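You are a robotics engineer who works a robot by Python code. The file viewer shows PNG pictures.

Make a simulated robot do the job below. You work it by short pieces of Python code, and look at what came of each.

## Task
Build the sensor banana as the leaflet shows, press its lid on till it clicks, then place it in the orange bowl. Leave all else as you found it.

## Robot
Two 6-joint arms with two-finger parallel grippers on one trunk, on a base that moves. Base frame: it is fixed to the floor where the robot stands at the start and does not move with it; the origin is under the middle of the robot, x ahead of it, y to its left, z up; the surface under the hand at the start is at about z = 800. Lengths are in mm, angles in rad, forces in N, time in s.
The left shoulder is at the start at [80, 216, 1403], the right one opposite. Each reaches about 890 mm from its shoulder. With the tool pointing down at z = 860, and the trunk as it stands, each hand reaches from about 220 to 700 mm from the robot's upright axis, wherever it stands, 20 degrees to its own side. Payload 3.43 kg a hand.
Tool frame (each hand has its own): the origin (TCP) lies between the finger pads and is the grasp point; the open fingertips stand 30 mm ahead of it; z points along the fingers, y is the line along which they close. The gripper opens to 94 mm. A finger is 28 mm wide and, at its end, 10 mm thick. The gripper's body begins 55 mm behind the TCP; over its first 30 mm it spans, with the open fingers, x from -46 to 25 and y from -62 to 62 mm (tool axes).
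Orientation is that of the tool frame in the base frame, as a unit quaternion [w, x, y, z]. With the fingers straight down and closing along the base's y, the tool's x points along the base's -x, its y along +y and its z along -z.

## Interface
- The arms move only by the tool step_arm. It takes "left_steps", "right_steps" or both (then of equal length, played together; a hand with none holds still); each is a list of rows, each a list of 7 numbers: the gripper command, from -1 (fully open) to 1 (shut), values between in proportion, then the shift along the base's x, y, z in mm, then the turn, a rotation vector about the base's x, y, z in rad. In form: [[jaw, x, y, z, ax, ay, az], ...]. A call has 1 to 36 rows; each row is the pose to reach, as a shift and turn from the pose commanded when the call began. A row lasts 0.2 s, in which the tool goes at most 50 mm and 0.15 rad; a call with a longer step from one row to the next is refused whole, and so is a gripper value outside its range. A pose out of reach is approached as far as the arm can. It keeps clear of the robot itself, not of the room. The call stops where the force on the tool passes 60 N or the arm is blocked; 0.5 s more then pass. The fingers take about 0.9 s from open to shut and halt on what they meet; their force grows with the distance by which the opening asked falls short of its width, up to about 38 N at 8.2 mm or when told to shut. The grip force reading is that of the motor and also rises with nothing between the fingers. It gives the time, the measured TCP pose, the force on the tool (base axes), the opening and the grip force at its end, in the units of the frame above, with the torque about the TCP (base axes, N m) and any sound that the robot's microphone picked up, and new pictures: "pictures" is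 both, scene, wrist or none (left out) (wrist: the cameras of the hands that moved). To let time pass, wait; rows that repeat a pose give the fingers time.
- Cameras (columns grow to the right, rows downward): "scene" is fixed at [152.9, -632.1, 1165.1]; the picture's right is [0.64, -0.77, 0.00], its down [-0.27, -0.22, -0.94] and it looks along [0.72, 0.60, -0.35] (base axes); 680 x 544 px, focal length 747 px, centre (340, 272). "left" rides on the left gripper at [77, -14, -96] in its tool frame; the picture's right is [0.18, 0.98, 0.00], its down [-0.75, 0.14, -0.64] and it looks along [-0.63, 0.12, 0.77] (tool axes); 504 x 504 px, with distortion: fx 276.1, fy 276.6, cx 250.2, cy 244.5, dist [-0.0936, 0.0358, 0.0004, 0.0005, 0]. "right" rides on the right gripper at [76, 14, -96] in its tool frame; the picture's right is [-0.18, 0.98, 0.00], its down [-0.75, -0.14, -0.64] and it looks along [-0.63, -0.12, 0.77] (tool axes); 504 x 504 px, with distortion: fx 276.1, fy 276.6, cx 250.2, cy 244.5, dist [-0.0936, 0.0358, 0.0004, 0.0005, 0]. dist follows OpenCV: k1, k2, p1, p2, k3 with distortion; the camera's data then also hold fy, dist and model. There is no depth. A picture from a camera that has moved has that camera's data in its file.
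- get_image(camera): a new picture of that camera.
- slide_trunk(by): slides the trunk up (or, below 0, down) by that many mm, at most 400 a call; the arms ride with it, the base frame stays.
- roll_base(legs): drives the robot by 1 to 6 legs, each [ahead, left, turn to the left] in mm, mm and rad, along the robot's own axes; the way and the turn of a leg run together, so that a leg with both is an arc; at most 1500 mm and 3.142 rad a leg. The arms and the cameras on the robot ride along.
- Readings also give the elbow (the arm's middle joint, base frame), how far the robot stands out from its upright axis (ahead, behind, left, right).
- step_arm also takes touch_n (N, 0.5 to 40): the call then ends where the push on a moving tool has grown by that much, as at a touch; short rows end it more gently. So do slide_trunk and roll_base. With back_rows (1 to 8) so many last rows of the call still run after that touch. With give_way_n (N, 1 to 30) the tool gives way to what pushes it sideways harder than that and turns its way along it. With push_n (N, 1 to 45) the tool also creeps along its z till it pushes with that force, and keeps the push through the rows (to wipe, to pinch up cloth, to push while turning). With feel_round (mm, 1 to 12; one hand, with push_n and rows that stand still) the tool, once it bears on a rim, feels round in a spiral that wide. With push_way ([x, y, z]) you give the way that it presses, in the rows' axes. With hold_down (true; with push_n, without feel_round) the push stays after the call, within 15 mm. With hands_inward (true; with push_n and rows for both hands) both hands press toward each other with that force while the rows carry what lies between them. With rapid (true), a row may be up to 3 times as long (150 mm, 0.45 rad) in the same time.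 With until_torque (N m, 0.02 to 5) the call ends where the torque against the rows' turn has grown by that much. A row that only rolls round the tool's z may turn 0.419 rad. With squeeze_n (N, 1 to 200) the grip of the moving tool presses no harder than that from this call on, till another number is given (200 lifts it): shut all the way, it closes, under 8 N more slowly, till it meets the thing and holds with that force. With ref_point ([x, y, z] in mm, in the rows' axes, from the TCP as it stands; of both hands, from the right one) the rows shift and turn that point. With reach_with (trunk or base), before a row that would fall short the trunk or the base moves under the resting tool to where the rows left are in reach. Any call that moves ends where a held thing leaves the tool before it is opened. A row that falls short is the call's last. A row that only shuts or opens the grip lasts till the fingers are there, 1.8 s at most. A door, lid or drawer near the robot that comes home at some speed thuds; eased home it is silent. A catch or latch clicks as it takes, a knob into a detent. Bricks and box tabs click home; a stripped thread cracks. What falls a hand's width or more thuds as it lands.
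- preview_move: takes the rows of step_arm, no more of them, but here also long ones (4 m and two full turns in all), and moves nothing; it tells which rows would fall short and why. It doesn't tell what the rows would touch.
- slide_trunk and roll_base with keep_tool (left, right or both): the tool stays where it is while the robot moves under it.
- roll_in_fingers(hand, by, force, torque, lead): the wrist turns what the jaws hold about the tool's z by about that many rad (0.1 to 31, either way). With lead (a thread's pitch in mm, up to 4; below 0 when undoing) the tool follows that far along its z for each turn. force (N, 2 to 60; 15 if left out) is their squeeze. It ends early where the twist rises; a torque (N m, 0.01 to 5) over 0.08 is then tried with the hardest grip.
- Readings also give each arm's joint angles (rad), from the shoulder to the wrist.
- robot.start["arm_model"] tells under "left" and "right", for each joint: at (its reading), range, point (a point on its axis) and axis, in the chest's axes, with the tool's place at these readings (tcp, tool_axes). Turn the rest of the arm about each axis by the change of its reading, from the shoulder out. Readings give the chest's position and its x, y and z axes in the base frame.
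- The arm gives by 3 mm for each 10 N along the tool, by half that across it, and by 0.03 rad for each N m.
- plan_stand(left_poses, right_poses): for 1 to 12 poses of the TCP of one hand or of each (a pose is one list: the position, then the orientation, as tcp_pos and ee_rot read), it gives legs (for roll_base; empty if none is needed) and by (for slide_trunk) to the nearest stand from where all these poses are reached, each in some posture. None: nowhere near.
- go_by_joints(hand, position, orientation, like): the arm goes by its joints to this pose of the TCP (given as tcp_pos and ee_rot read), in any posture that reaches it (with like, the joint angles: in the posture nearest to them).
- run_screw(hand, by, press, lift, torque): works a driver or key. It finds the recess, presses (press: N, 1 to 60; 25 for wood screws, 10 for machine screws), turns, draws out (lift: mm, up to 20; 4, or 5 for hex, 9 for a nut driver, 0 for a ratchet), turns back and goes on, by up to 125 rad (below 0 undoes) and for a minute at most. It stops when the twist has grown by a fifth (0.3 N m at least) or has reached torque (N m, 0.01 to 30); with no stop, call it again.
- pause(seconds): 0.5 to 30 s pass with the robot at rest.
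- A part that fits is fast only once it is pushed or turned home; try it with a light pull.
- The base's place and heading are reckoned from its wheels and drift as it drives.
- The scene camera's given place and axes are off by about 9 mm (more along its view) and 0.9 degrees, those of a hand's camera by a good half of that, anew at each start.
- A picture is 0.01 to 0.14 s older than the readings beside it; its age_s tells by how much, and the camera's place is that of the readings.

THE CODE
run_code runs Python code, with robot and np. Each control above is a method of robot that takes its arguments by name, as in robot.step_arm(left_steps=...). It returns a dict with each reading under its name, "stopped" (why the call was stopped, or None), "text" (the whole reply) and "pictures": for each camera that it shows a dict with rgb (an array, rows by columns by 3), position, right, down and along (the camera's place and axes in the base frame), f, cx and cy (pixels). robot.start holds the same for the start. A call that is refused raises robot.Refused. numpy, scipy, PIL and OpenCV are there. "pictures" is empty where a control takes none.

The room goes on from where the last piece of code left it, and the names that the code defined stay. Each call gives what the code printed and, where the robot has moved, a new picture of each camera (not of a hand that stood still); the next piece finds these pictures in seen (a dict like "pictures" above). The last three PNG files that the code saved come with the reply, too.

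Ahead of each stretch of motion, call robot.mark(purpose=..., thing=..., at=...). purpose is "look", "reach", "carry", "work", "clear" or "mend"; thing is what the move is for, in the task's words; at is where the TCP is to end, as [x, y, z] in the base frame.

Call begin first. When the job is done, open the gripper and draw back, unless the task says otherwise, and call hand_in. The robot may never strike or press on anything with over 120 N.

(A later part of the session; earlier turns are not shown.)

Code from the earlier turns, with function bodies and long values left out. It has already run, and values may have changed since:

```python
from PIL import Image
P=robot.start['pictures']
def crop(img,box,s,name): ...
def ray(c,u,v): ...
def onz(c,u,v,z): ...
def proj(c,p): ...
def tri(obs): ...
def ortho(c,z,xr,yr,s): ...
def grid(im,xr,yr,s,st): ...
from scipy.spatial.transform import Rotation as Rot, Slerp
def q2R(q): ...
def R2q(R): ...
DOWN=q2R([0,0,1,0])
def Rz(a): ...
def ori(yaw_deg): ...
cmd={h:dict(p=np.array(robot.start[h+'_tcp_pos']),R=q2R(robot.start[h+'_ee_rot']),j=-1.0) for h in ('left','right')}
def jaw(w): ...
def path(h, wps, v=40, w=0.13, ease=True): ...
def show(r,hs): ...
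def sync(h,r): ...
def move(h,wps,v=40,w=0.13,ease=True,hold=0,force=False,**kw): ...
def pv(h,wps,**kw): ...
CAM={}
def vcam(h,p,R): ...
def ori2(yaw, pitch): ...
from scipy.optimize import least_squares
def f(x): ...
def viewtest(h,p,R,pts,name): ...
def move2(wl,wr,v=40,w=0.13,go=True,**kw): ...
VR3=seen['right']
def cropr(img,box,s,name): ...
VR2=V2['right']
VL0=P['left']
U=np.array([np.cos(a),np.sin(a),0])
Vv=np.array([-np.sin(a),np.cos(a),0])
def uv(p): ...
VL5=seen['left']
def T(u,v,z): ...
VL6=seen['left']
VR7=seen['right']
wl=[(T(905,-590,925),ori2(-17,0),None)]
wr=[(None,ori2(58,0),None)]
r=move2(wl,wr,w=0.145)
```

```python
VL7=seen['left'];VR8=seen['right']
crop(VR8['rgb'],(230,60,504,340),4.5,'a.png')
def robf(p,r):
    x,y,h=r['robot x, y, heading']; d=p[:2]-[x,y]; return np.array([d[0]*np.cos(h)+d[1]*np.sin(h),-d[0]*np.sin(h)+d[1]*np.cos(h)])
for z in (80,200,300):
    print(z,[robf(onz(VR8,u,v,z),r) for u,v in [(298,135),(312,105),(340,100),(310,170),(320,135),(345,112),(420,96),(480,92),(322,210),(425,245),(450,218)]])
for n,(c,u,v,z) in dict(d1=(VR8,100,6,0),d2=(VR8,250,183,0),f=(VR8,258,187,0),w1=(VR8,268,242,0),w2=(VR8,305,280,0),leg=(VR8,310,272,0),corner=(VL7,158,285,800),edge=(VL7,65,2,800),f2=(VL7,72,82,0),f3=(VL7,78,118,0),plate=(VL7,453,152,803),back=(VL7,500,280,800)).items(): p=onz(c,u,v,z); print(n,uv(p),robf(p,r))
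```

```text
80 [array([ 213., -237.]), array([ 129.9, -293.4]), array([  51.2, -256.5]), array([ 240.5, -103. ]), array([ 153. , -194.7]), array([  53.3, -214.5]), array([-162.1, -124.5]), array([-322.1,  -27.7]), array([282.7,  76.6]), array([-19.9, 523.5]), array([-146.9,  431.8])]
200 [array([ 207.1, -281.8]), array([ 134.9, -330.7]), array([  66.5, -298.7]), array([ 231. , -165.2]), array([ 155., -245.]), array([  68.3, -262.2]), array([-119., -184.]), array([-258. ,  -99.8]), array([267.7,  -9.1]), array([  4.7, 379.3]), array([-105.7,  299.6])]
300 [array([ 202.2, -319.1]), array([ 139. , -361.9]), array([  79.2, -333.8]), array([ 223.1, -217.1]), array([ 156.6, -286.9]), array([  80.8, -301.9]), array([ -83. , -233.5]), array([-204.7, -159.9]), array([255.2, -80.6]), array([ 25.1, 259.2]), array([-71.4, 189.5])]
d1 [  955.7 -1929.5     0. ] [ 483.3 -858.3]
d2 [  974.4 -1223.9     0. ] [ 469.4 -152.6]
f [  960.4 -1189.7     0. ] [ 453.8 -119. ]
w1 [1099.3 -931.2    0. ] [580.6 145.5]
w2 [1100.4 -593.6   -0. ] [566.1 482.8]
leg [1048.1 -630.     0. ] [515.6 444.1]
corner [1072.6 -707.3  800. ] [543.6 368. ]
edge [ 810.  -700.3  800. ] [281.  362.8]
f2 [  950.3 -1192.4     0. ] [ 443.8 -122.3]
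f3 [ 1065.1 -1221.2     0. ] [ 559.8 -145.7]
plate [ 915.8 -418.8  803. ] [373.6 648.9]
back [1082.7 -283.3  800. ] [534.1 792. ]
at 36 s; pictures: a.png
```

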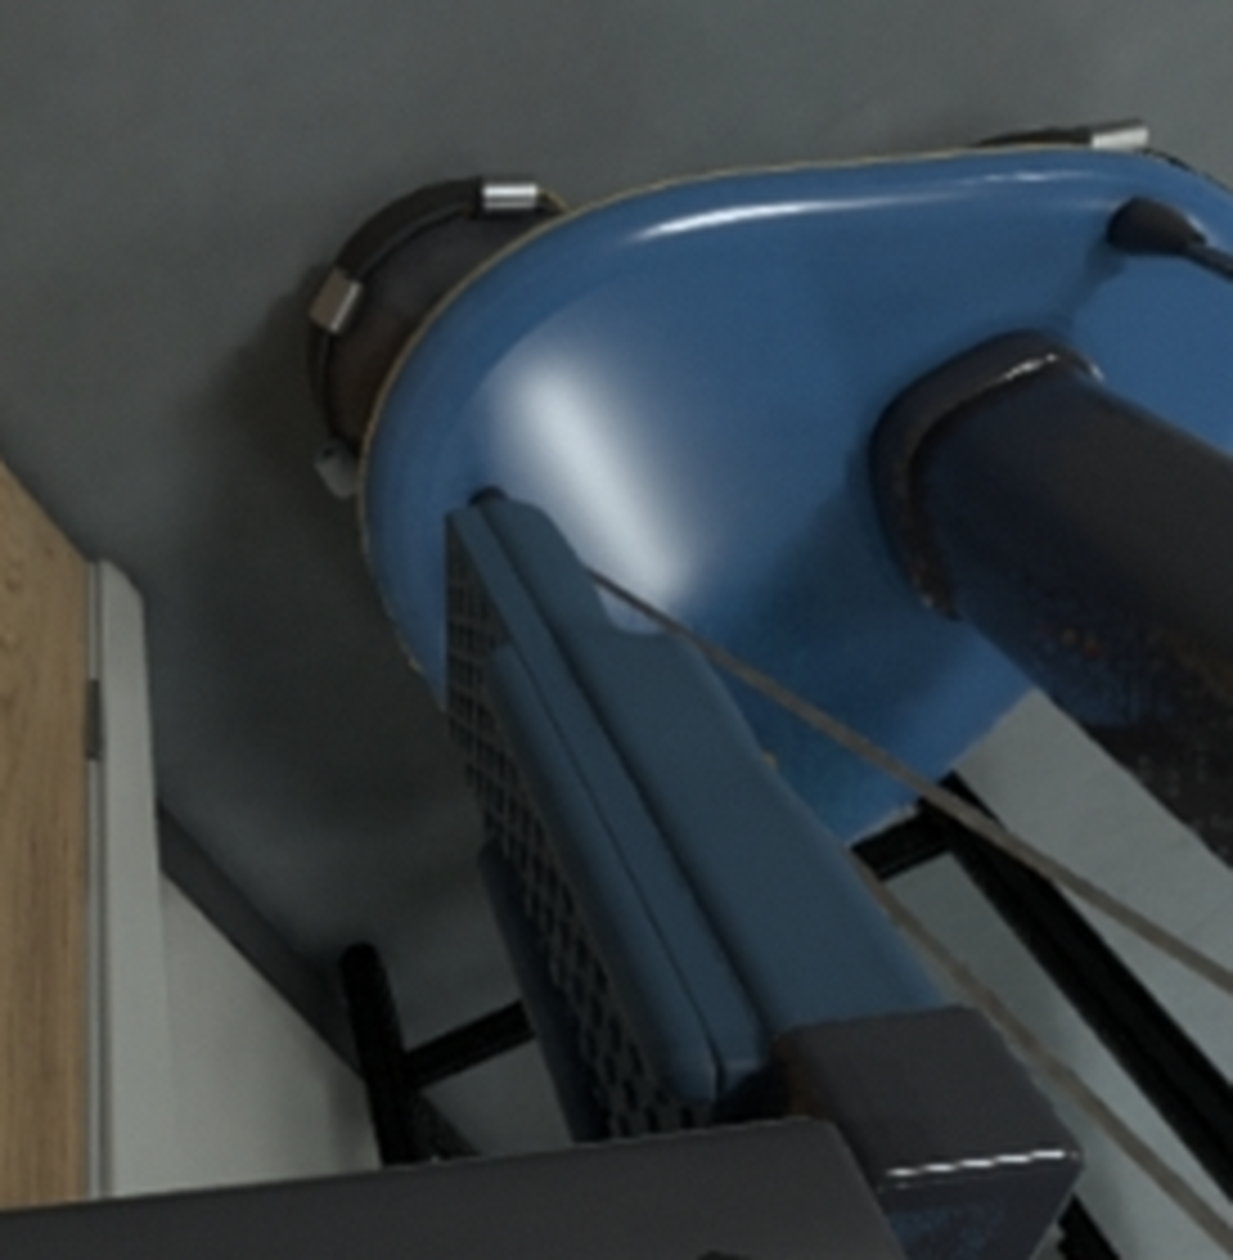

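```python
def arm_pts(sh,tcp):
    w=np.array(tcp,float)+[0,0,205]; d=w-sh; rr=np.hypot(d[0],d[1]); L=np.linalg.norm(d); a1,a2=364.3,319.7
    if L>a1+a2: return None
    al=np.arctan2(d[2],rr)-np.arccos((a1*a1+L*L-a2*a2)/(2*a1*L))
    e=sh+np.r_[d[:2]/rr*a1*np.cos(al),a1*np.sin(al)]
    return e,w,L,np.degrees(np.arcsin((w[2]-e[2])/a2))
bp=np.array([[731+(895-731)*t,v,800+268*t] for t in np.linspace(0,1,40) for v in np.linspace(-420,-200,23)])
for sh in ([740,-812,1343],[740,-844,1273],[745,-820,1323]):
    for tcp in ([990,-480,870],[1028,-302,875],[1028,-302,843]):
        o=arm_pts(np.array(sh,float),tcp)
        if o is None: print(sh,tcp,'far');continue
        e,w,L,el=o; seg=e+np.linspace(0,1,60)[:,None]*(w-e)
        print(sh,tcp,'L',round(L),'elev',round(el),'elbow',e,'axis dist',round(np.min(np.linalg.norm(seg[:,None]-bp[None],axis=2))))
```

```text
[740, -812, 1343] [990, -480, 870] L 495 elev 15 elbow [ 803.9 -727.2  994.5] axis dist 112
[740, -812, 1343] [1028, -302, 875] L 642 elev -3 elbow [ 871.  -580.1 1094.4] axis dist 61
[740, -812, 1343] [1028, -302, 843] L 656 elev -9 elbow [ 872.8 -576.9 1098.4] axis dist 58
[740, -844, 1273] [990, -480, 870] L 484 elev 25 elbow [ 825.5 -719.5  941.5] axis dist 112
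[740, -844, 1273] [1028, -302, 875] L 643 elev 4 elbow [ 878.3 -583.7 1058.9] axis dist 62
[740, -844, 1273] [1028, -302, 843] L 654 elev -2 elbow [ 878.1 -584.2 1058.2] axis dist 64
[745, -820, 1323] [990, -480, 870] L 487 elev 18 elbow [ 812.1 -726.9  977.2] axis dist 112
[745, -820, 1323] [1028, -302, 875] L 638 elev 0 elbow [ 874.7 -582.6 1079.1] axis dist 61
[745, -820, 1323] [1028, -302, 843] L 651 elev -6 elbow [ 875.5 -581.1 1081. ] axis dist 60
at 36 s; pictures: none, as the robot has not moved
```

```python
robot.mark(purpose='reach',thing='blue block',at=list(T(990,-480,870)))
r=robot.slide_trunk(by=-65); sync('left',r); sync('right',r); show(r,['left'])
cmd['left']['R']=ori(-17)
cmd['left']['R']=q2R(r['left_ee_rot'])
r=move('left',[(T(990,-480,870),ori(-17),jaw(50))])
if r:
    r=robot.roll_base(legs=[[140,30,0]],keep_tool='left'); sync('left',r); sync('right',r); show(r,['left','right'])
    print(r['robot x, y, heading'],r['chest position'],r['left_elbow'],uv(np.array(r['left_tcp_pos'])))
```

```text
t 36.9 stopped: None
left pos [862.1, -650.5, 862.0] rot(deg) [-0.12, -0.23, -17.02] F [-0.3, -0.5, 1.3] T [-0.01, -0.02, -0.01] w 94.0 g 0.2 q [0.733, 0.122, 0.0, 1.824, 0.003, -1.944, -0.916]
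t 38.3 stopped: None
left pos [952.6, -547.7, 869.7] rot(deg) [-0.12, 0.0, -17.02] F [-0.5, -0.1, -0.5] T [0.0, -0.01, -0.01] w 49.8 g 0.2 q [0.787, 0.51, 0.0, 1.278, -0.002, -1.789, -0.974]
t 42.0 stopped: None
left pos [952.8, -550.1, 868.3] rot(deg) [0.0, 0.0, -17.02] F [-0.6, -0.2, 0.4] T [-0.01, 0.0, 0.01] w 49.8 g 0.1 q [0.977, 0.19, 0.0, 1.756, -0.002, -1.946, -1.164]
right pos [734.0, -1609.1, 836.4] rot(deg) [0.24, -0.12, 58.05] F [0.6, -0.4, 0.2] T [-0.02, -0.01, -0.01] w 94.1 g 0.1 q [1.166, -0.056, 0.0, 1.948, 0.002, -1.897, -2.288]
[583.1, -1073.7, -0.109] [581.6, -1070.0, 1339.6] [755.8, -787.6, 987.5] [ 988.9 -482.3  868.3]
at 42 s; pictures: scene, right, left
```

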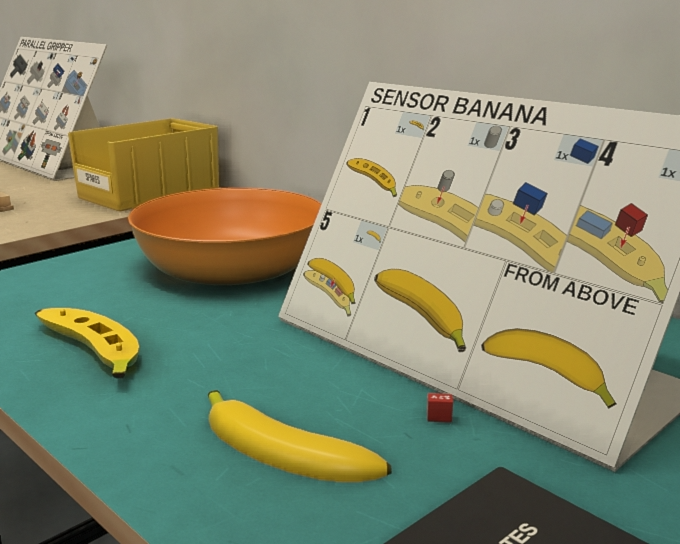

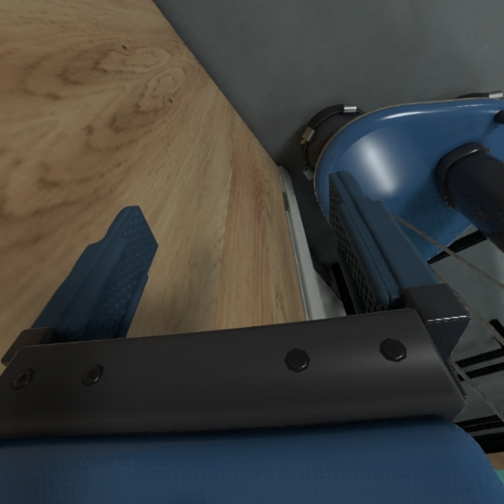

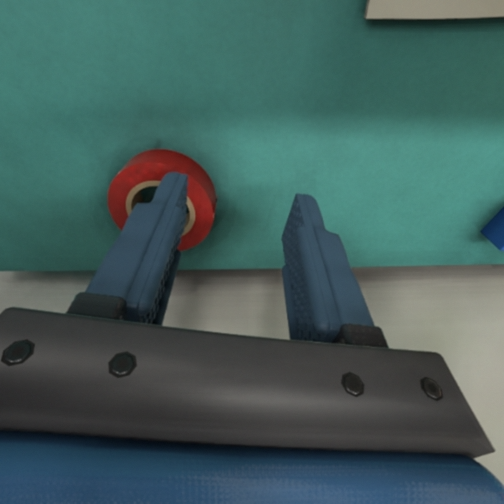

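```python
VL8=seen['left']
print(uv(onz(VL8,481,231,800)), uv(onz(VL8,366,19,803)), uv(onz(VL8,250,268,800)))
robot.mark(purpose='reach',thing='blue block',at=list(T(1022,-304,876)))
r=move('left',[(T(1012,-420,874),None,None),(T(1022,-304,876),ori(-17),jaw(44))],v=30)
print(r['left_elbow'],r['chest position'])
```

```text
[1044.  -304.8  800. ] [ 912.9 -425.2  803. ] [1075.3 -486.4  800. ]
t 44.5 stopped: None
left pos [999.5, -374.8, 875.8] rot(deg) [-0.12, 0.35, -17.14] F [-1.0, 0.4, -0.4] T [-0.01, 0.04, 0.02] w 43.7 g 0.1 q [1.112, 0.7, 0.0, 0.972, -0.005, -1.672, -1.299]
[827.1, -646.2, 1085.7] [583.5, -1072.2, 1339.2]
at 45 s; pictures: scene, left
```

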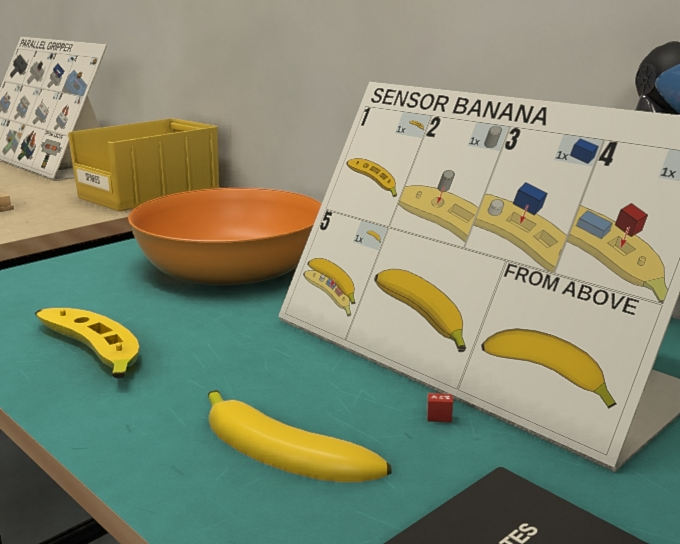

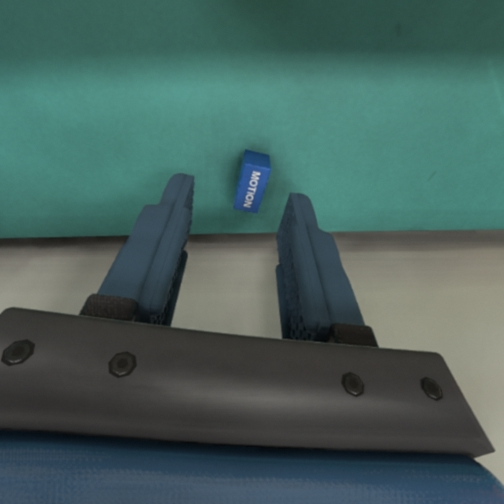

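```python
VL9=seen['left']; RL9=r
from PIL import ImageDraw
def zoom(img,box,s,name,pts=None,step=10,gam=1.0):
    a=img
    if gam!=1: a=(255*(img/255.0)**gam).astype(np.uint8)
    im=Image.fromarray(a).crop(box); im=im.resize((int(im.width*s),int(im.height*s)),Image.BICUBIC); d=ImageDraw.Draw(im)
    for u in range(-(-box[0]//step)*step,box[2],step):
        X=(u-box[0]+.5)*s; d.line([X,0,X,8],fill='white'); d.text((X+2,8),str(u),fill='white')
    for v in range(-(-box[1]//step)*step,box[3],step):
        Y=(v-box[1]+.5)*s; d.line([0,Y,8,Y],fill='white'); d.text((10,Y-5),str(v),fill='white')
    if pts is not None:
        for u,v in pts:
            X=(u-box[0]+.5)*s;Y=(v-box[1]+.5)*s; d.ellipse([X-2,Y-2,X+2,Y+2],fill=(255,0,255))
    im.save(name)
def toolcam(h):
    return vcam(h,np.zeros(3),Rot.identity())
def tips(w): return [[x,s*w/2,z] for s in (-1,1) for x in (14,-14) for z in (30,)]
tc=toolcam('left')
zoom(VL9['rgb'],(150,135,330,275),7,'a.png',proj(tc,tips(43.7)),gam=0.7)
zoom(VL7['rgb'],(90,150,390,275),4.6,'b.png',proj(tc,tips(94)),gam=0.7)
zoom(VL9['rgb'],(220,140,290,220),14,'c.png',step=5)
print(proj(tc,tips(43.7)),proj(tc,tips(94)))
R=q2R(r['left_ee_rot']); print(R.inv().apply(VL9['position']-r['left_tcp_pos']))
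```

```text
[[211.1 173.1]
 [206.  219.7]
 [297.8 188. ]
 [283.4 231.5]] [[159.  164.7]
 [159.8 212.8]
 [344.2 196.4]
 [325.3 238. ]]
[ 76.  -16.3 -95.6]
at 45 s; pictures: a.png, b.png, c.png
```

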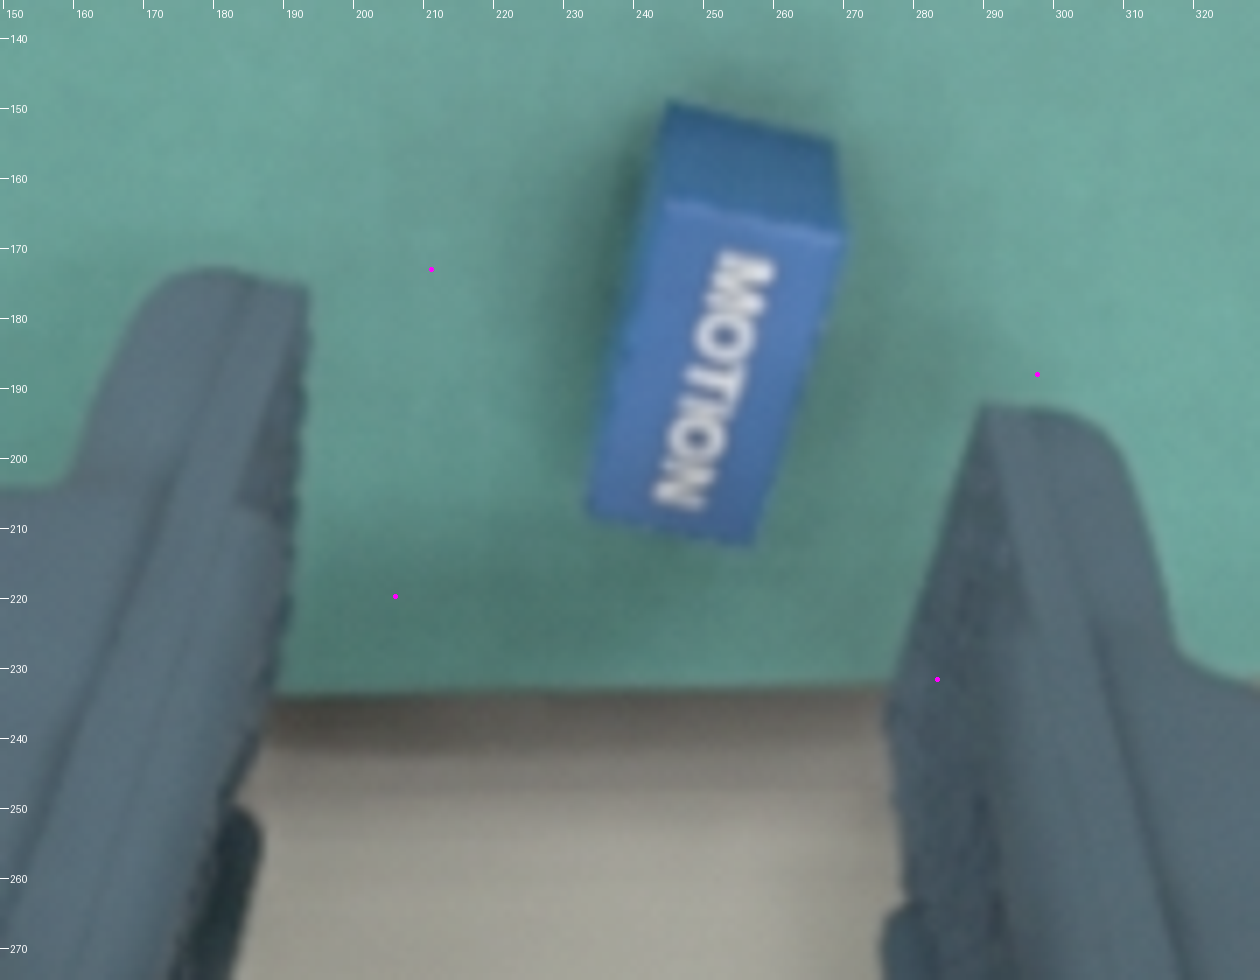

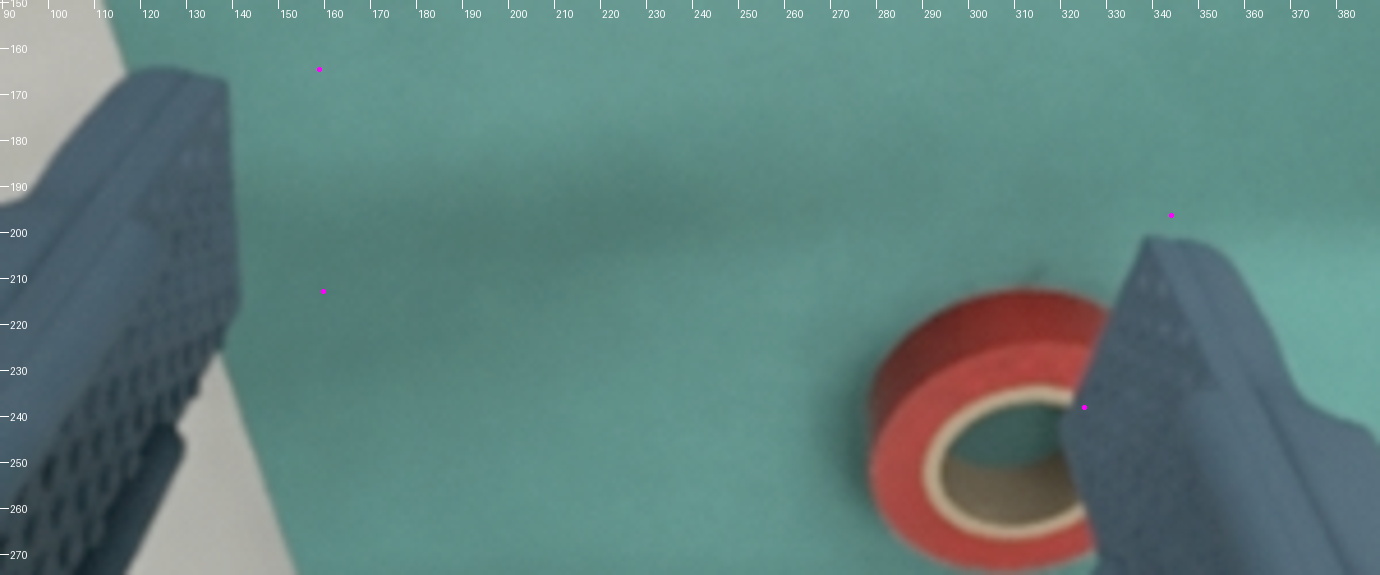

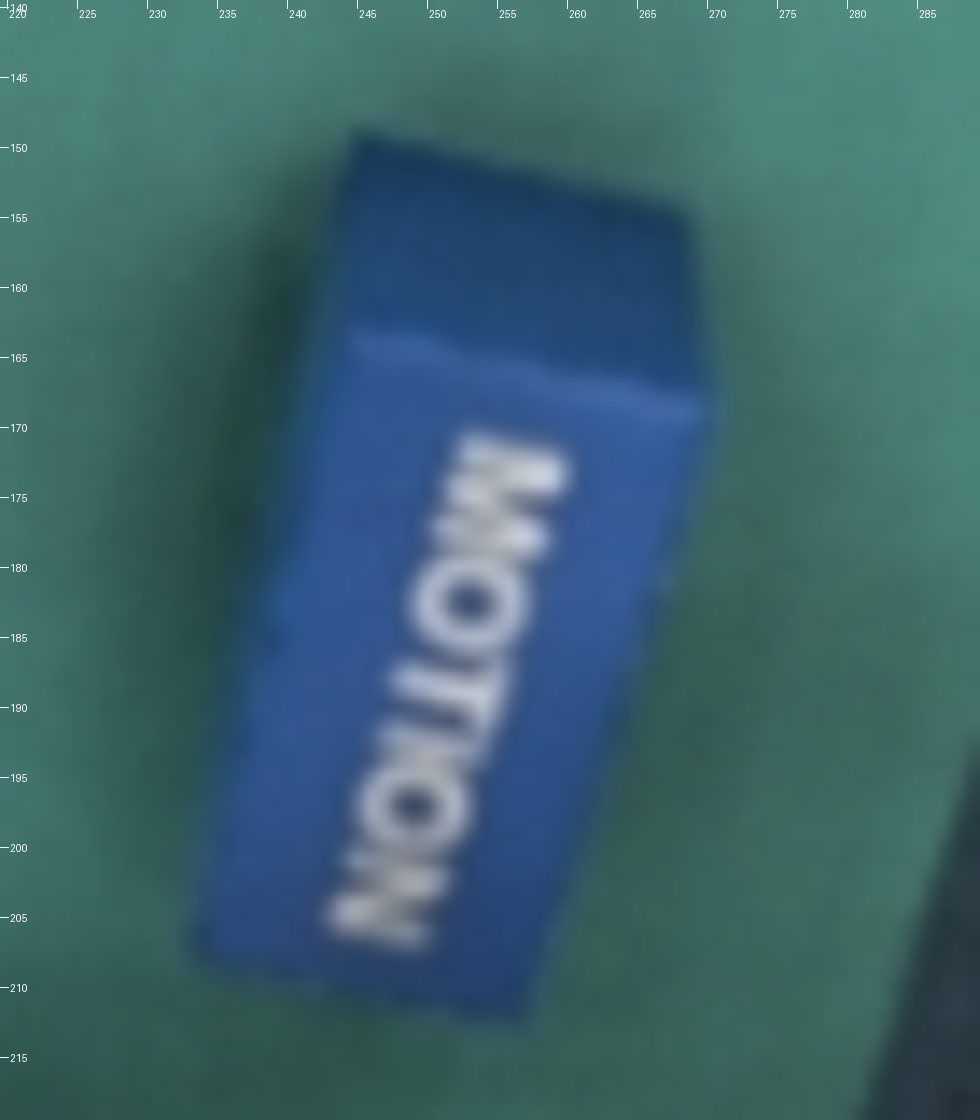

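```python
NOM={'left':dict(pos=np.array([77,-14,-96.]),**{k:CAM['left'][k] for k in('right','down','along')}),'right':dict(pos=np.array([76,14,-96.]),**{k:CAM['right'][k] for k in('right','down','along')})}
offs={'left':[],'right':[]}
def corr_tool(h,x):
    c=dict(P[h]); m=NOM[h]; Rr=Rot.from_rotvec(x[3:6])
    c['position']=m['pos']+x[:3]
    for k in('right','down','along'): c[k]=Rr.apply(m[k])
    return c
def tool_from_pic(h,c):
    m=NOM[h]; A=np.c_[c['right'],c['down'],c['along']]; B=np.c_[m['right'],m['down'],m['along']]
    R=Rot.from_matrix(A@np.linalg.inv(B)); return c['position']-R.apply(m['pos']),R
def fixcam(h,c,x=None):
    x=CAL[h] if x is None else x
    p,R=tool_from_pic(h,c); t=corr_tool(h,x); o=dict(c)
    o['position']=p+R.apply(t['position'])
    for k in('right','down','along'): o[k]=R.apply(t[k])
    return o
FT={'left':[(43.7,1,-1,193.7,175.3),(43.7,1,1,289.8,192),(43.7,-1,1,275.5,236),(94,1,-1,139.3,166.7),(94,-1,-1,142,215.5),(94,1,1,338.6,200.7),(94,-1,1,319.8,241.5)]}
def ftres(h,x,hw,dl):
    c=corr_tool(h,x); return np.concatenate([proj(c,[sx*hw,sy*(w/2+dl),30])[0]-[u,v] for w,sx,sy,u,v in FT[h]])
def f(x): return np.r_[ftres('left',x[:6],x[6],x[7])/0.5,x[:3]/5,x[3:6]/0.007,(x[6]-14)/1,x[7]/2]
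s=least_squares(f,np.r_[np.zeros(6),14,0]); print(s.x[:3],np.degrees(s.x[3:6]).round(2).tolist(),s.x[6:].round(2).tolist(),(s.fun[:14]*.5))
CAL={'left':s.x[:6].copy(),'right':np.zeros(6)}
print('tool from pic',tool_from_pic('left',VL9)[0],'read',RL9['left_tcp_pos'],'cmd',cmd['left']['p'])
for c in (VL0,VL5,VL6,VL7,VL8): print(tool_from_pic('left',c)[0])
def boxpts(x,y,yaw,L,W,H,z0):
    c,s_=np.cos(yaw),np.sin(yaw)
    return {(i,j,k):np.array([x+c*i*L/2-s_*j*W/2,y+s_*i*L/2+c*j*W/2,z0+k*H]) for i in(-1,1) for j in(-1,1) for k in(0,1)}
c9=fixcam('left',VL9); c6=fixcam('left',VL6); c8=fixcam('left',VL8)
obs=[(c9,(-1,-1,0),244.8,148.6,1),(c9,(-1,1,0),268.8,154.5,1),(c9,(-1,-1,1),244.2,163.3,1),(c9,(-1,1,1),270.4,168.6,1),(c9,(1,-1,1),232.9,208.3,1),(c9,(1,1,1),257,213,1),
     (c6,(-1,-1,0),200-222/24-.5,278-618/24-.5,.3),(c6,(1,-1,0),200-688/24-.5,278-685/24-.5,.3),(c6,(-1,1,1),200-280/24-.5,278-228/24-.5,.3),(c6,(1,1,1),200-755/24-.5,278-300/24-.5,.3)]
def f(x):
    B=boxpts(*x[:7]); return np.r_[np.concatenate([(proj(c,B[k]+(np.r_[x[7:9],0] if c is c6 else 0))[0]-[u,v])*w for c,k,u,v,w in obs]),x[7:9]/6,(x[6]-800)/3]
s=least_squares(f,[1000,-375,-.3,30,15,22,800,0,0]); print(s.x,np.degrees(s.x[2]),s.fun)
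blue=s.x
```

```text
[-2.5  5.7  8.2] [-0.11, -0.01, -0.18] [13.63, 1.22] [ 0.   0.2 -0.  -0.2  0.4 -0.5 -0.1  0.1  0.1 -0.1 -0.2 -0.1 -0.1  0.7]
tool from pic [1000.  -376.9  875.5] read [999.5, -374.8, 875.8] cmd [ 998.3 -374.6  876. ]
[565.5 309.4 987.2]
[489.8 300.  948.7]
[ 862.4 -639.4  936.3]
[ 861.4 -650.   925.6]
[ 955.2 -551.1  867.5]
[1003.  -370.4   -0.3   29.6   14.9   21.1  800.9    2.9    1.4] -20.05280197528953 [-0.1  0.1 -0.3 -0.1  0.  -0.4  0.3  0.4  0.2 -0.  -0.   0.1  0.1 -0.1
  0.2 -0.3 -0.  -0.2  0.2 -0.2  0.5  0.2  0.3]
at 45 s; pictures: none, as the robot has not moved
```

```python
tp=tool_from_pic('left',VL9)[0]
g=cmd['left']['p']+(np.array([blue[0],blue[1],blue[6]+blue[5]-8+30])-tp)
print(g)
robot.mark(purpose='reach',thing='blue block',at=list(g))
r=move('left',[(g+[0,0,14],ori(-20),jaw(34)),(g,None,jaw(30))],v=14)
r=move('left',[(None,None,1.0)],squeeze_n=20)
```

```text
[1001.4 -368.1  844.5]
t 46.5 stopped: None
left pos [1002.2, -367.3, 845.1] rot(deg) [0.23, 0.12, -20.17] F [-0.4, 0.1, 0.1] T [0.02, 0.02, 0.0] w 30.2 g 0.1 q [1.115, 0.745, 0.0, 0.789, -0.003, -1.531, -1.356]
t 47.8 stopped: None
left pos [1002.5, -367.1, 845.3] rot(deg) [0.23, 0.12, -20.17] F [0.3, 0.4, 0.9] T [0.01, 0.0, 0.01] w 14.1 g 20.1 q [1.115, 0.747, 0.0, 0.785, -0.003, -1.529, -1.356]
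  > left_mean force: [-0.26, 0.18, 0.21]
  > right_mean force: [0.07, 0.04, -0.04]
at 48 s; pictures: scene, left
```

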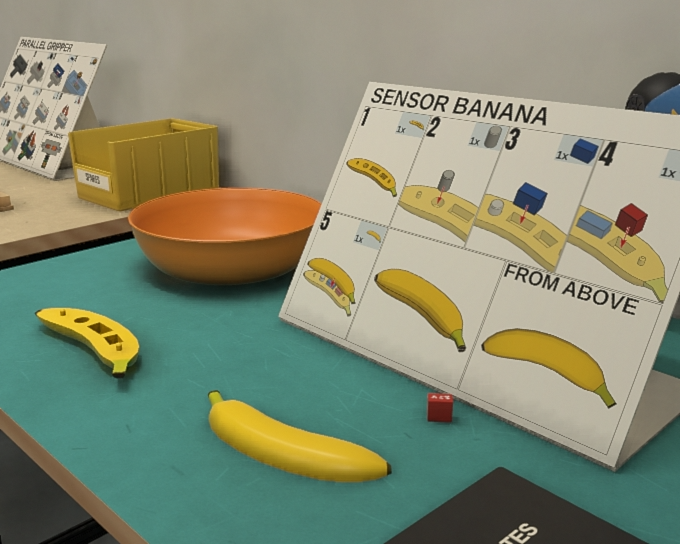

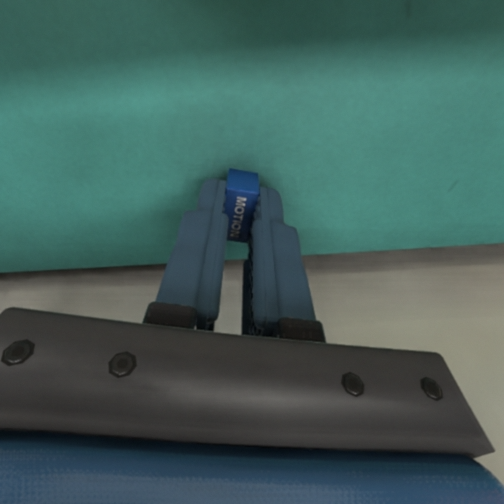

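```python
VL10=seen['left']
robot.mark(purpose='carry',thing='blue block',at=list(T(960,-550,880)))
p0=cmd['left']['p']
r=move('left',[(p0+[0,0,30],None,None),(T(1008,-430,882),None,None),(T(960,-550,880),Rz(np.radians(48))*Rot.from_rotvec([0,-np.radians(6),0])*Rz(np.radians(-58))*DOWN,None)],v=32)
if r and not r['stopped']:
    r=robot.slide_trunk(by=65); sync('left',r); sync('right',r)
    r=robot.roll_base(legs=[[-470,-45,0]]); sync('left',r); sync('right',r); show(r,['left','right'])
    print(r['robot x, y, heading'],uv(np.array(r['left_tcp_pos'])))
```

```text
t 50.5 stopped: None
left pos [920.5, -617.5, 880.0] rot(deg) [4.82, -3.44, -9.76] F [0.5, 0.2, -0.5] T [0.01, 0.0, -0.01] w 14.0 g 20.1 q [0.922, -0.047, 0.0, 2.08, -0.005, -1.93, -0.984]
t 54.8 stopped: None
left pos [450.4, -608.5, 944.1] rot(deg) [4.82, -3.44, -10.33] F [0.0, 0.0, -0.8] T [0.0, 0.0, 0.01] w 14.0 g 20.0 q [0.922, -0.047, 0.0, 2.082, -0.007, -1.932, -0.986]
right pos [255.4, -1600.7, 900.6] rot(deg) [0.48, 0.0, 57.49] F [1.2, -0.4, 0.6] T [0.03, 0.01, -0.01] w 94.1 g 0.1 q [1.164, -0.056, 0.0, 1.948, 0.002, -1.899, -2.288]
[106.8, -1057.0, -0.123] [ 491.7 -575.6  944.1]
at 55 s; pictures: scene, right, left
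```

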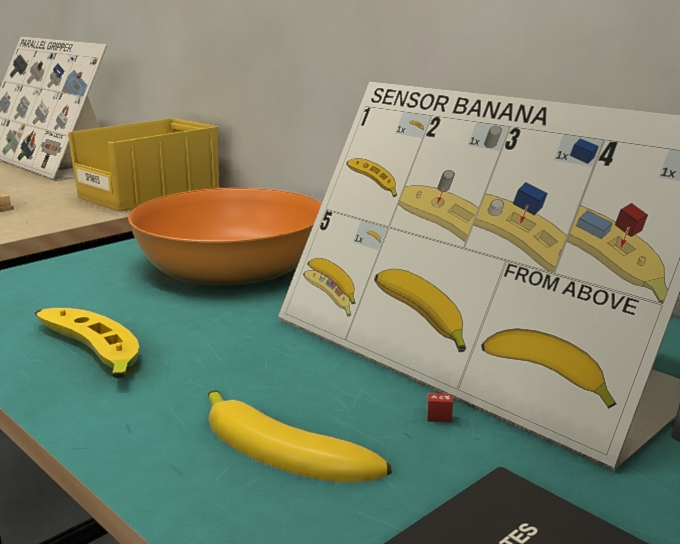

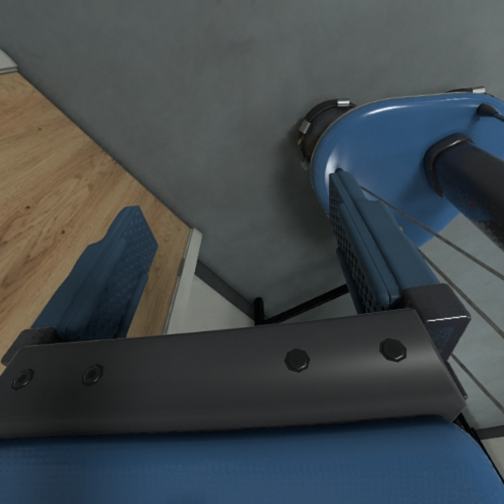

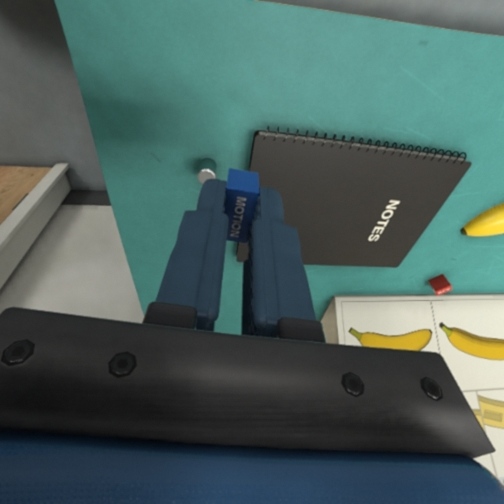

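```python
VL11=seen['left']; c=fixcam('left',VL11)
zoom(VL11['rgb'],(185,145,275,215),12,'a.png',step=5)
cyl0=onz(c,206,176,822); print(cyl0,uv(cyl0),onz(c,206,167,800))
print('notes corner',onz(c,257,131,811),onz(c,470,162,811),'lid tip',onz(c,463,232,806),'red',onz(c,443,287,821))
robot.mark(purpose='reach',thing='grey cylinder',at=[float(cyl0[0]),float(cyl0[1]),880])
r=robot.roll_base(legs=[[-115,100,0.05],[5,865,0]]); sync('left',r); sync('right',r); show(r,['left','right'])
print(r['robot x, y, heading'],r['chest position'],uv(np.array(r['chest position'])))
```

```text
[ 488.4 -631.   822. ] [ 531.3 -595.4  822. ] [ 491.8 -632.2  800. ]
notes corner [ 455.8 -588.2  811. ] [ 485.  -383.3  811. ] lid tip [ 580.6 -330.6  806. ] red [ 671.5 -317.9  821. ]
t 61.5 stopped: None
left pos [382.3, 380.2, 946.9] rot(deg) [5.05, -3.33, -7.34] F [-0.2, 0.2, 0.3] T [-0.01, 0.0, 0.02] w 14.0 g 19.9 q [0.922, -0.047, 0.0, 2.082, -0.007, -1.932, -0.986]
right pos [237.6, -619.0, 900.5] rot(deg) [0.24, -0.24, 60.41] F [-0.7, 0.1, -0.1] T [0.0, 0.03, 0.03] w 94.1 g 0.2 q [1.164, -0.054, 0.0, 1.948, 0.002, -1.899, -2.288]
[64.8, -87.2, -0.07] [63.4, -89.0, 1404.1] [  69.5  -84.4 1404.1]
at 62 s; pictures: scene, right, left, a.png
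```

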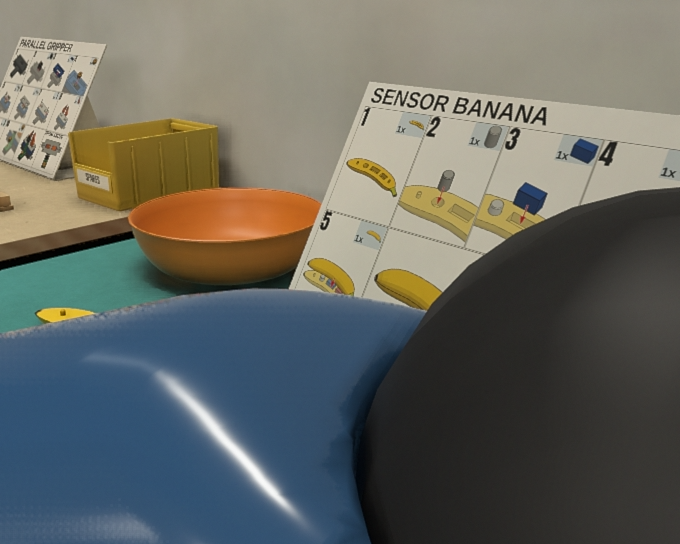

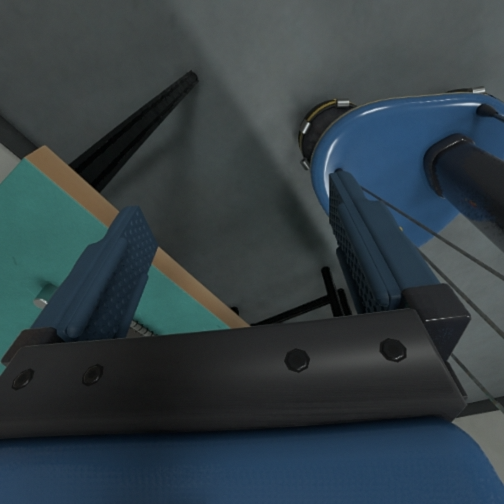

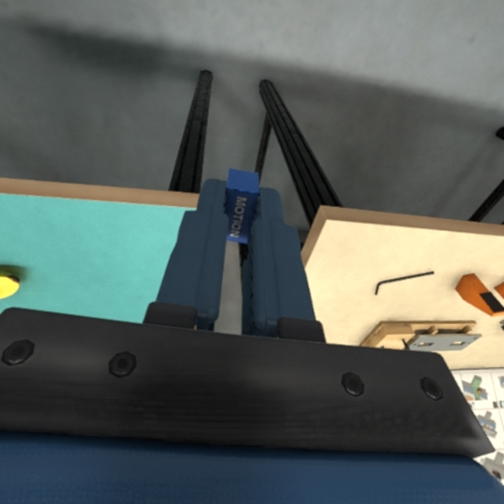

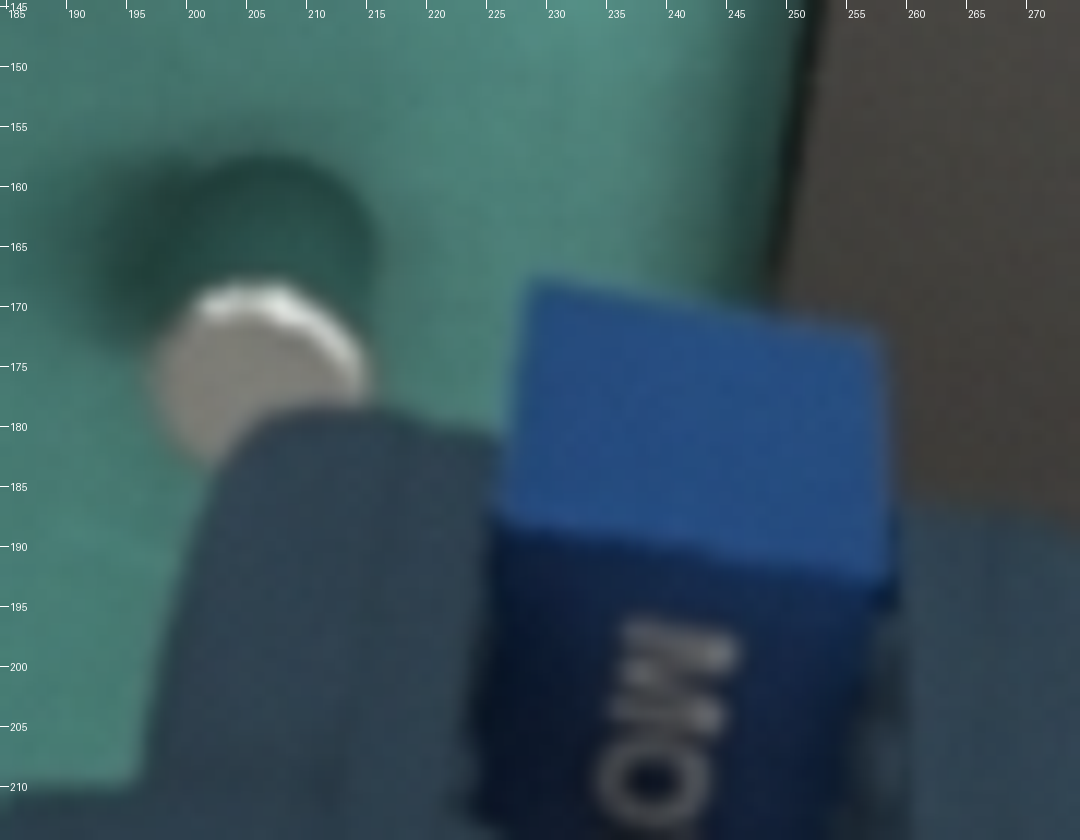

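```python
VR9=seen['right']; VL12=seen['left']
print(onz(VR9,41,303,822))
robot.mark(purpose='reach',thing='grey cylinder',at=[488,-634,876])
r=move('right',[([486,-634,878],ori(55),jaw(44))])
```

```text
[ 504.2 -647.7  822. ]
t 63.6 stopped: None
right pos [488.1, -632.9, 877.7] rot(deg) [-0.12, 0.36, 54.92] F [-0.1, -0.5, 0.8] T [0.0, -0.01, -0.02] w 43.9 g 0.0 q [0.665, 0.367, 0.0, 1.332, -0.005, -1.698, -1.693]
at 64 s; pictures: scene, right
```

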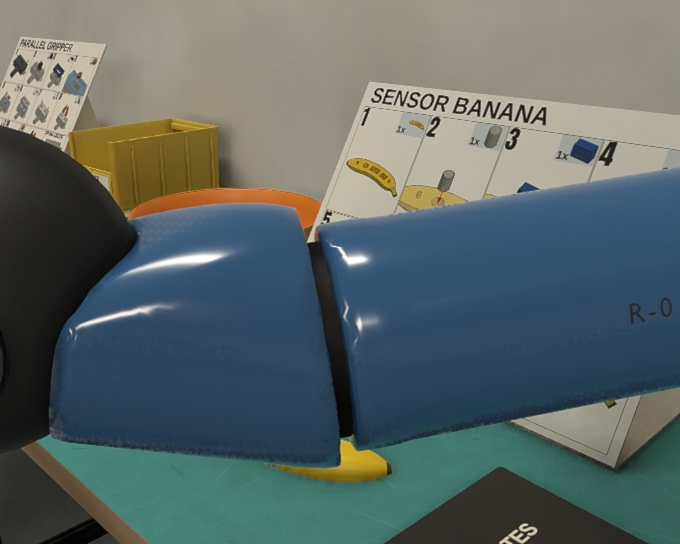

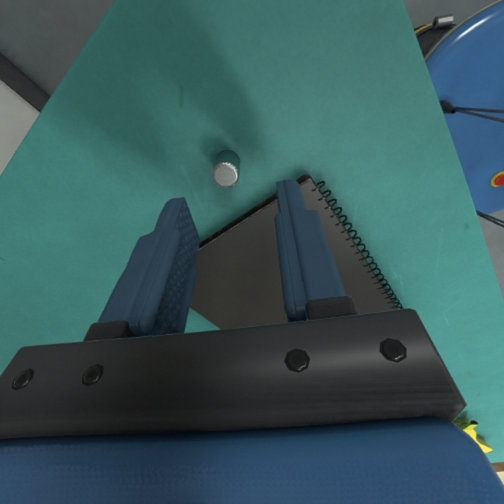

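```python
VR10=seen['right']; RR10=r
tc=corr_tool('right',np.zeros(6))
zoom(VR10['rgb'],(155,140,335,275),7,'a.png',proj(tc,tips(43.9)),gam=0.7)
zoom(VR2['rgb'],(100,155,390,275),4.8,'b.png',proj(tc,tips(94)),gam=0.6)
zoom(VR10['rgb'],(200,140,255,195),18,'c.png',step=5,gam=0.8)
```

```text
at 64 s; pictures: a.png, b.png, c.png
```

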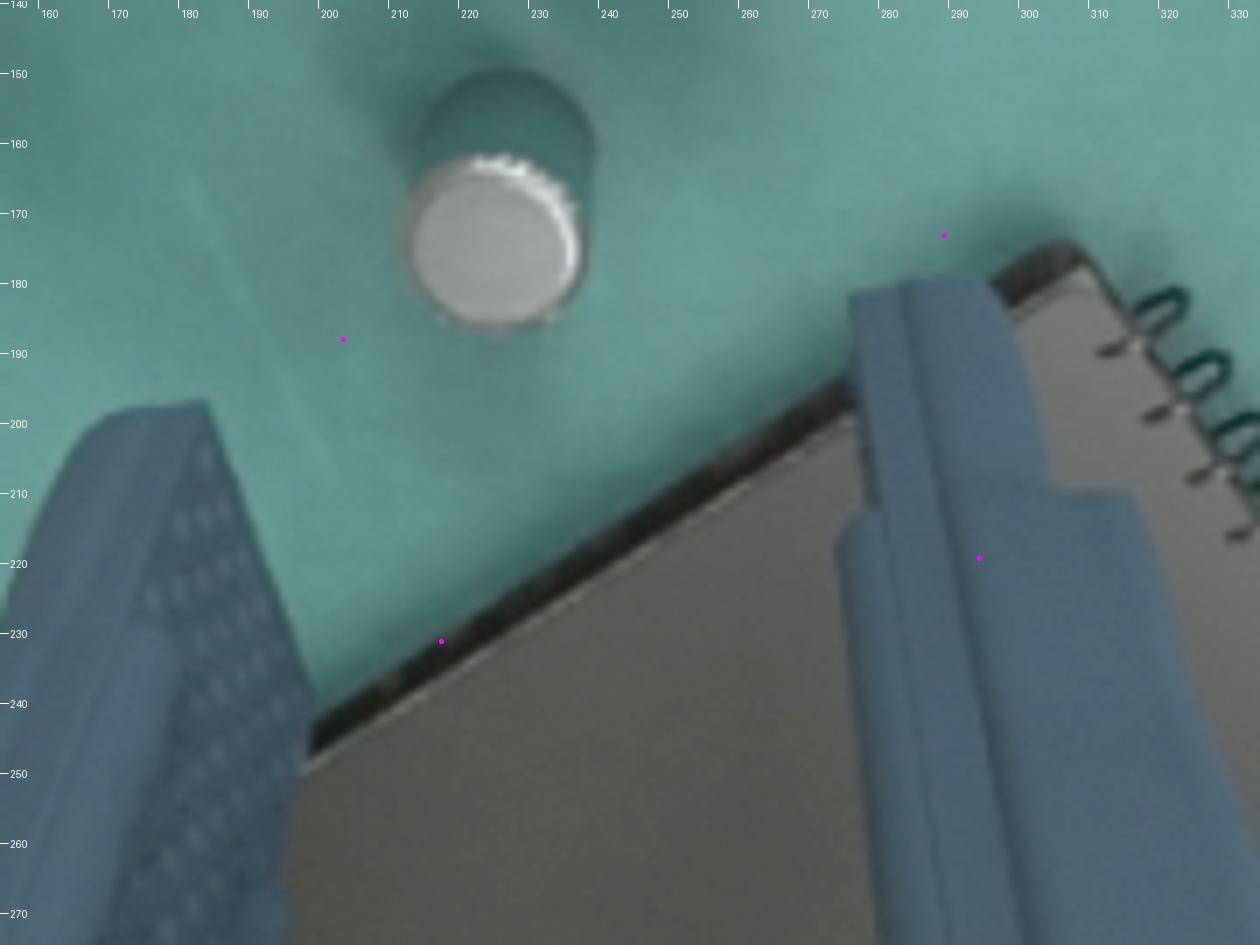

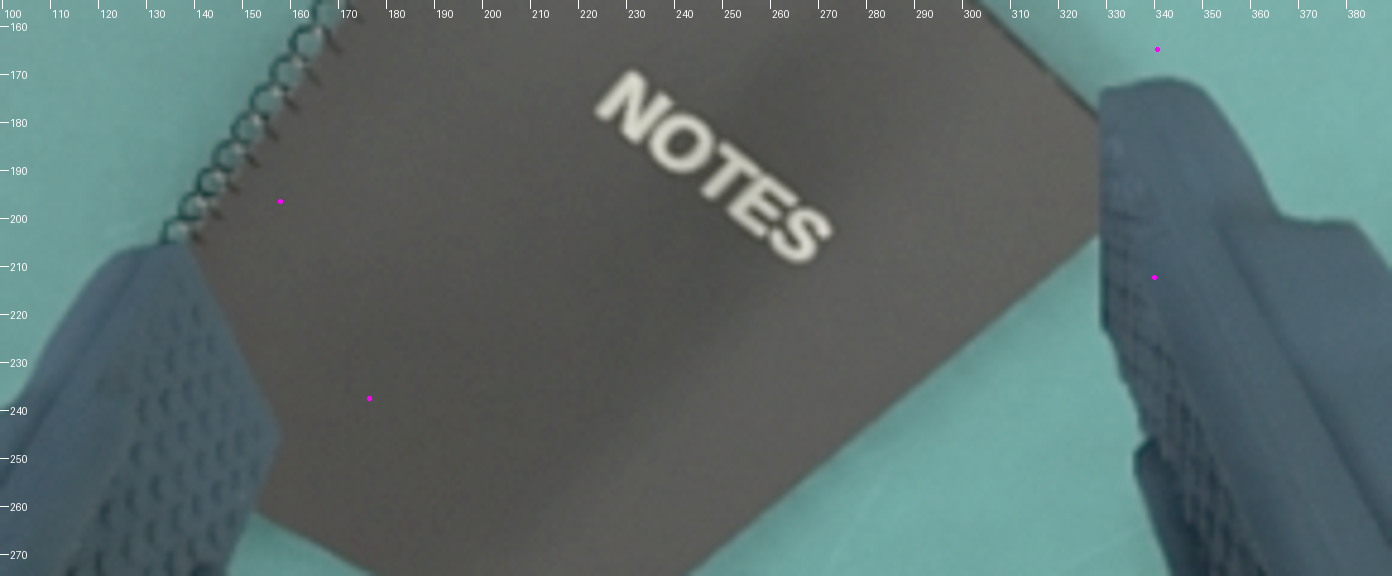

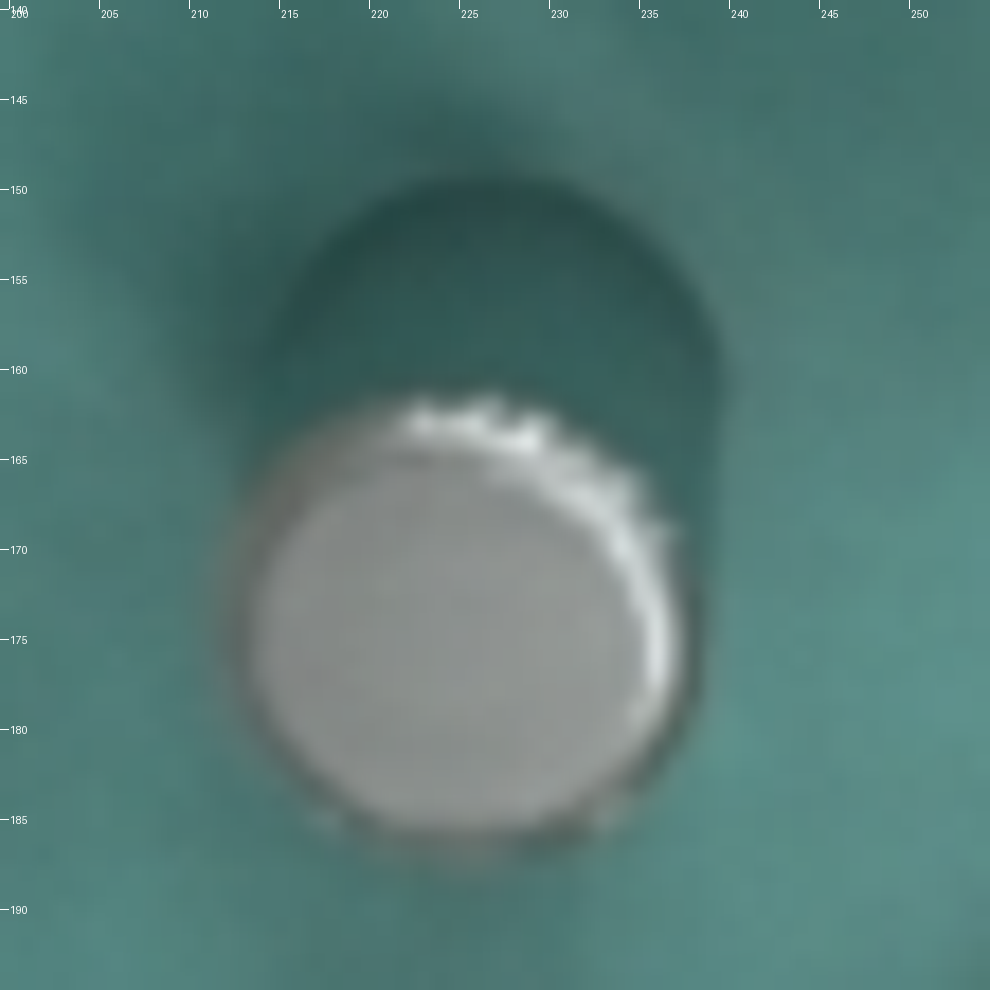

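```python
FT['right']=[(43.9,1,-1,184,196.6),(43.9,-1,-1,199.5,239),(43.9,1,1,275.6,181.5),(94.1,1,-1,138.3,205),(94.1,-1,-1,158.2,245.3),(94.1,1,1,328.4,173),(94.1,-1,1,328.6,221.5)]
def f(x): return np.r_[ftres('left',x[:6],x[12],x[13])/0.5,ftres('right',x[6:12],x[12],x[13])/0.5,x[:3]/5,x[3:6]/0.007,x[6:9]/5,x[9:12]/0.007,(x[12]-14)/1,x[13]/2]
s=least_squares(f,np.r_[np.zeros(12),14,0]); print(s.x[:3],np.degrees(s.x[3:6]).round(2).tolist(),s.x[6:9],np.degrees(s.x[9:12]).round(2).tolist(),s.x[12:].round(2).tolist(),(s.fun[:28]*.5))
CAL={'left':s.x[:6].copy(),'right':s.x[6:12].copy()}
c=fixcam('right',VR10); tp,tR=tool_from_pic('right',VR10); print(tp,cmd['right']['p'])
def circres(c,pts,x,y,z,rad): return [np.linalg.norm(onz(c,u,v,z)[:2]-[x,y])-rad for u,v in pts]
top=[(211,174),(238.8,174.5),(225,161.5),(225,187.8),(215,165.5),(215.2,184),(235,184),(235.3,165.8)]
bot=[(226.8,149.2),(239.7,161),(214,161),(217.7,153),(236,153.2)]
def f(x): return np.r_[circres(c,top,x[0],x[1],x[3]+x[4],x[2]),circres(c,bot,x[0],x[1],x[3],x[2]),(x[3]-800.5)/3]
s=least_squares(f,[490,-640,7,800,21]); print(s.x,s.fun); cyl=s.x
print('cyl in tool',tR.inv().apply(np.r_[cyl[:2],cyl[3]+cyl[4]]-tp))
print(tri([(c,225,174.6),(fixcam('right',VR9),41,303)]))
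zoom(VR9['rgb'],(20,275,75,320),16,'a.png',step=5)
```

```text
[-2.1  5.7  8.3] [-0.11, -0.16, -0.17] [-0.2  8.4  5. ] [0.19, 0.29, -0.42] [13.77, 1.22] [ 0.1  0.   0.  -0.4  0.3 -0.3 -0.1 -0.   0.2  0.2 -0.2 -0.3 -0.3  0.9
 -0.1  0.2  0.2  0.2  0.2  0.1 -0.2 -0.1  0.  -0.1 -0.1  0.4  0.1 -0.8]
[ 487.1 -631.2  877.8] [ 486. -634.  878.]
[ 486.1 -641.6    8.2  800.5   19.4] [-0.1 -0.1  0.1  0.1 -0.3  0.1 -0.1  0.2  0.1 -0.1  0.1 -0.1 -0.   0. ]
cyl in tool [ 8.9 -5.3 57.9]
(array([ 484.1, -643.1,  824.1]), [0.3, 0.3])
at 64 s; pictures: a.png
```

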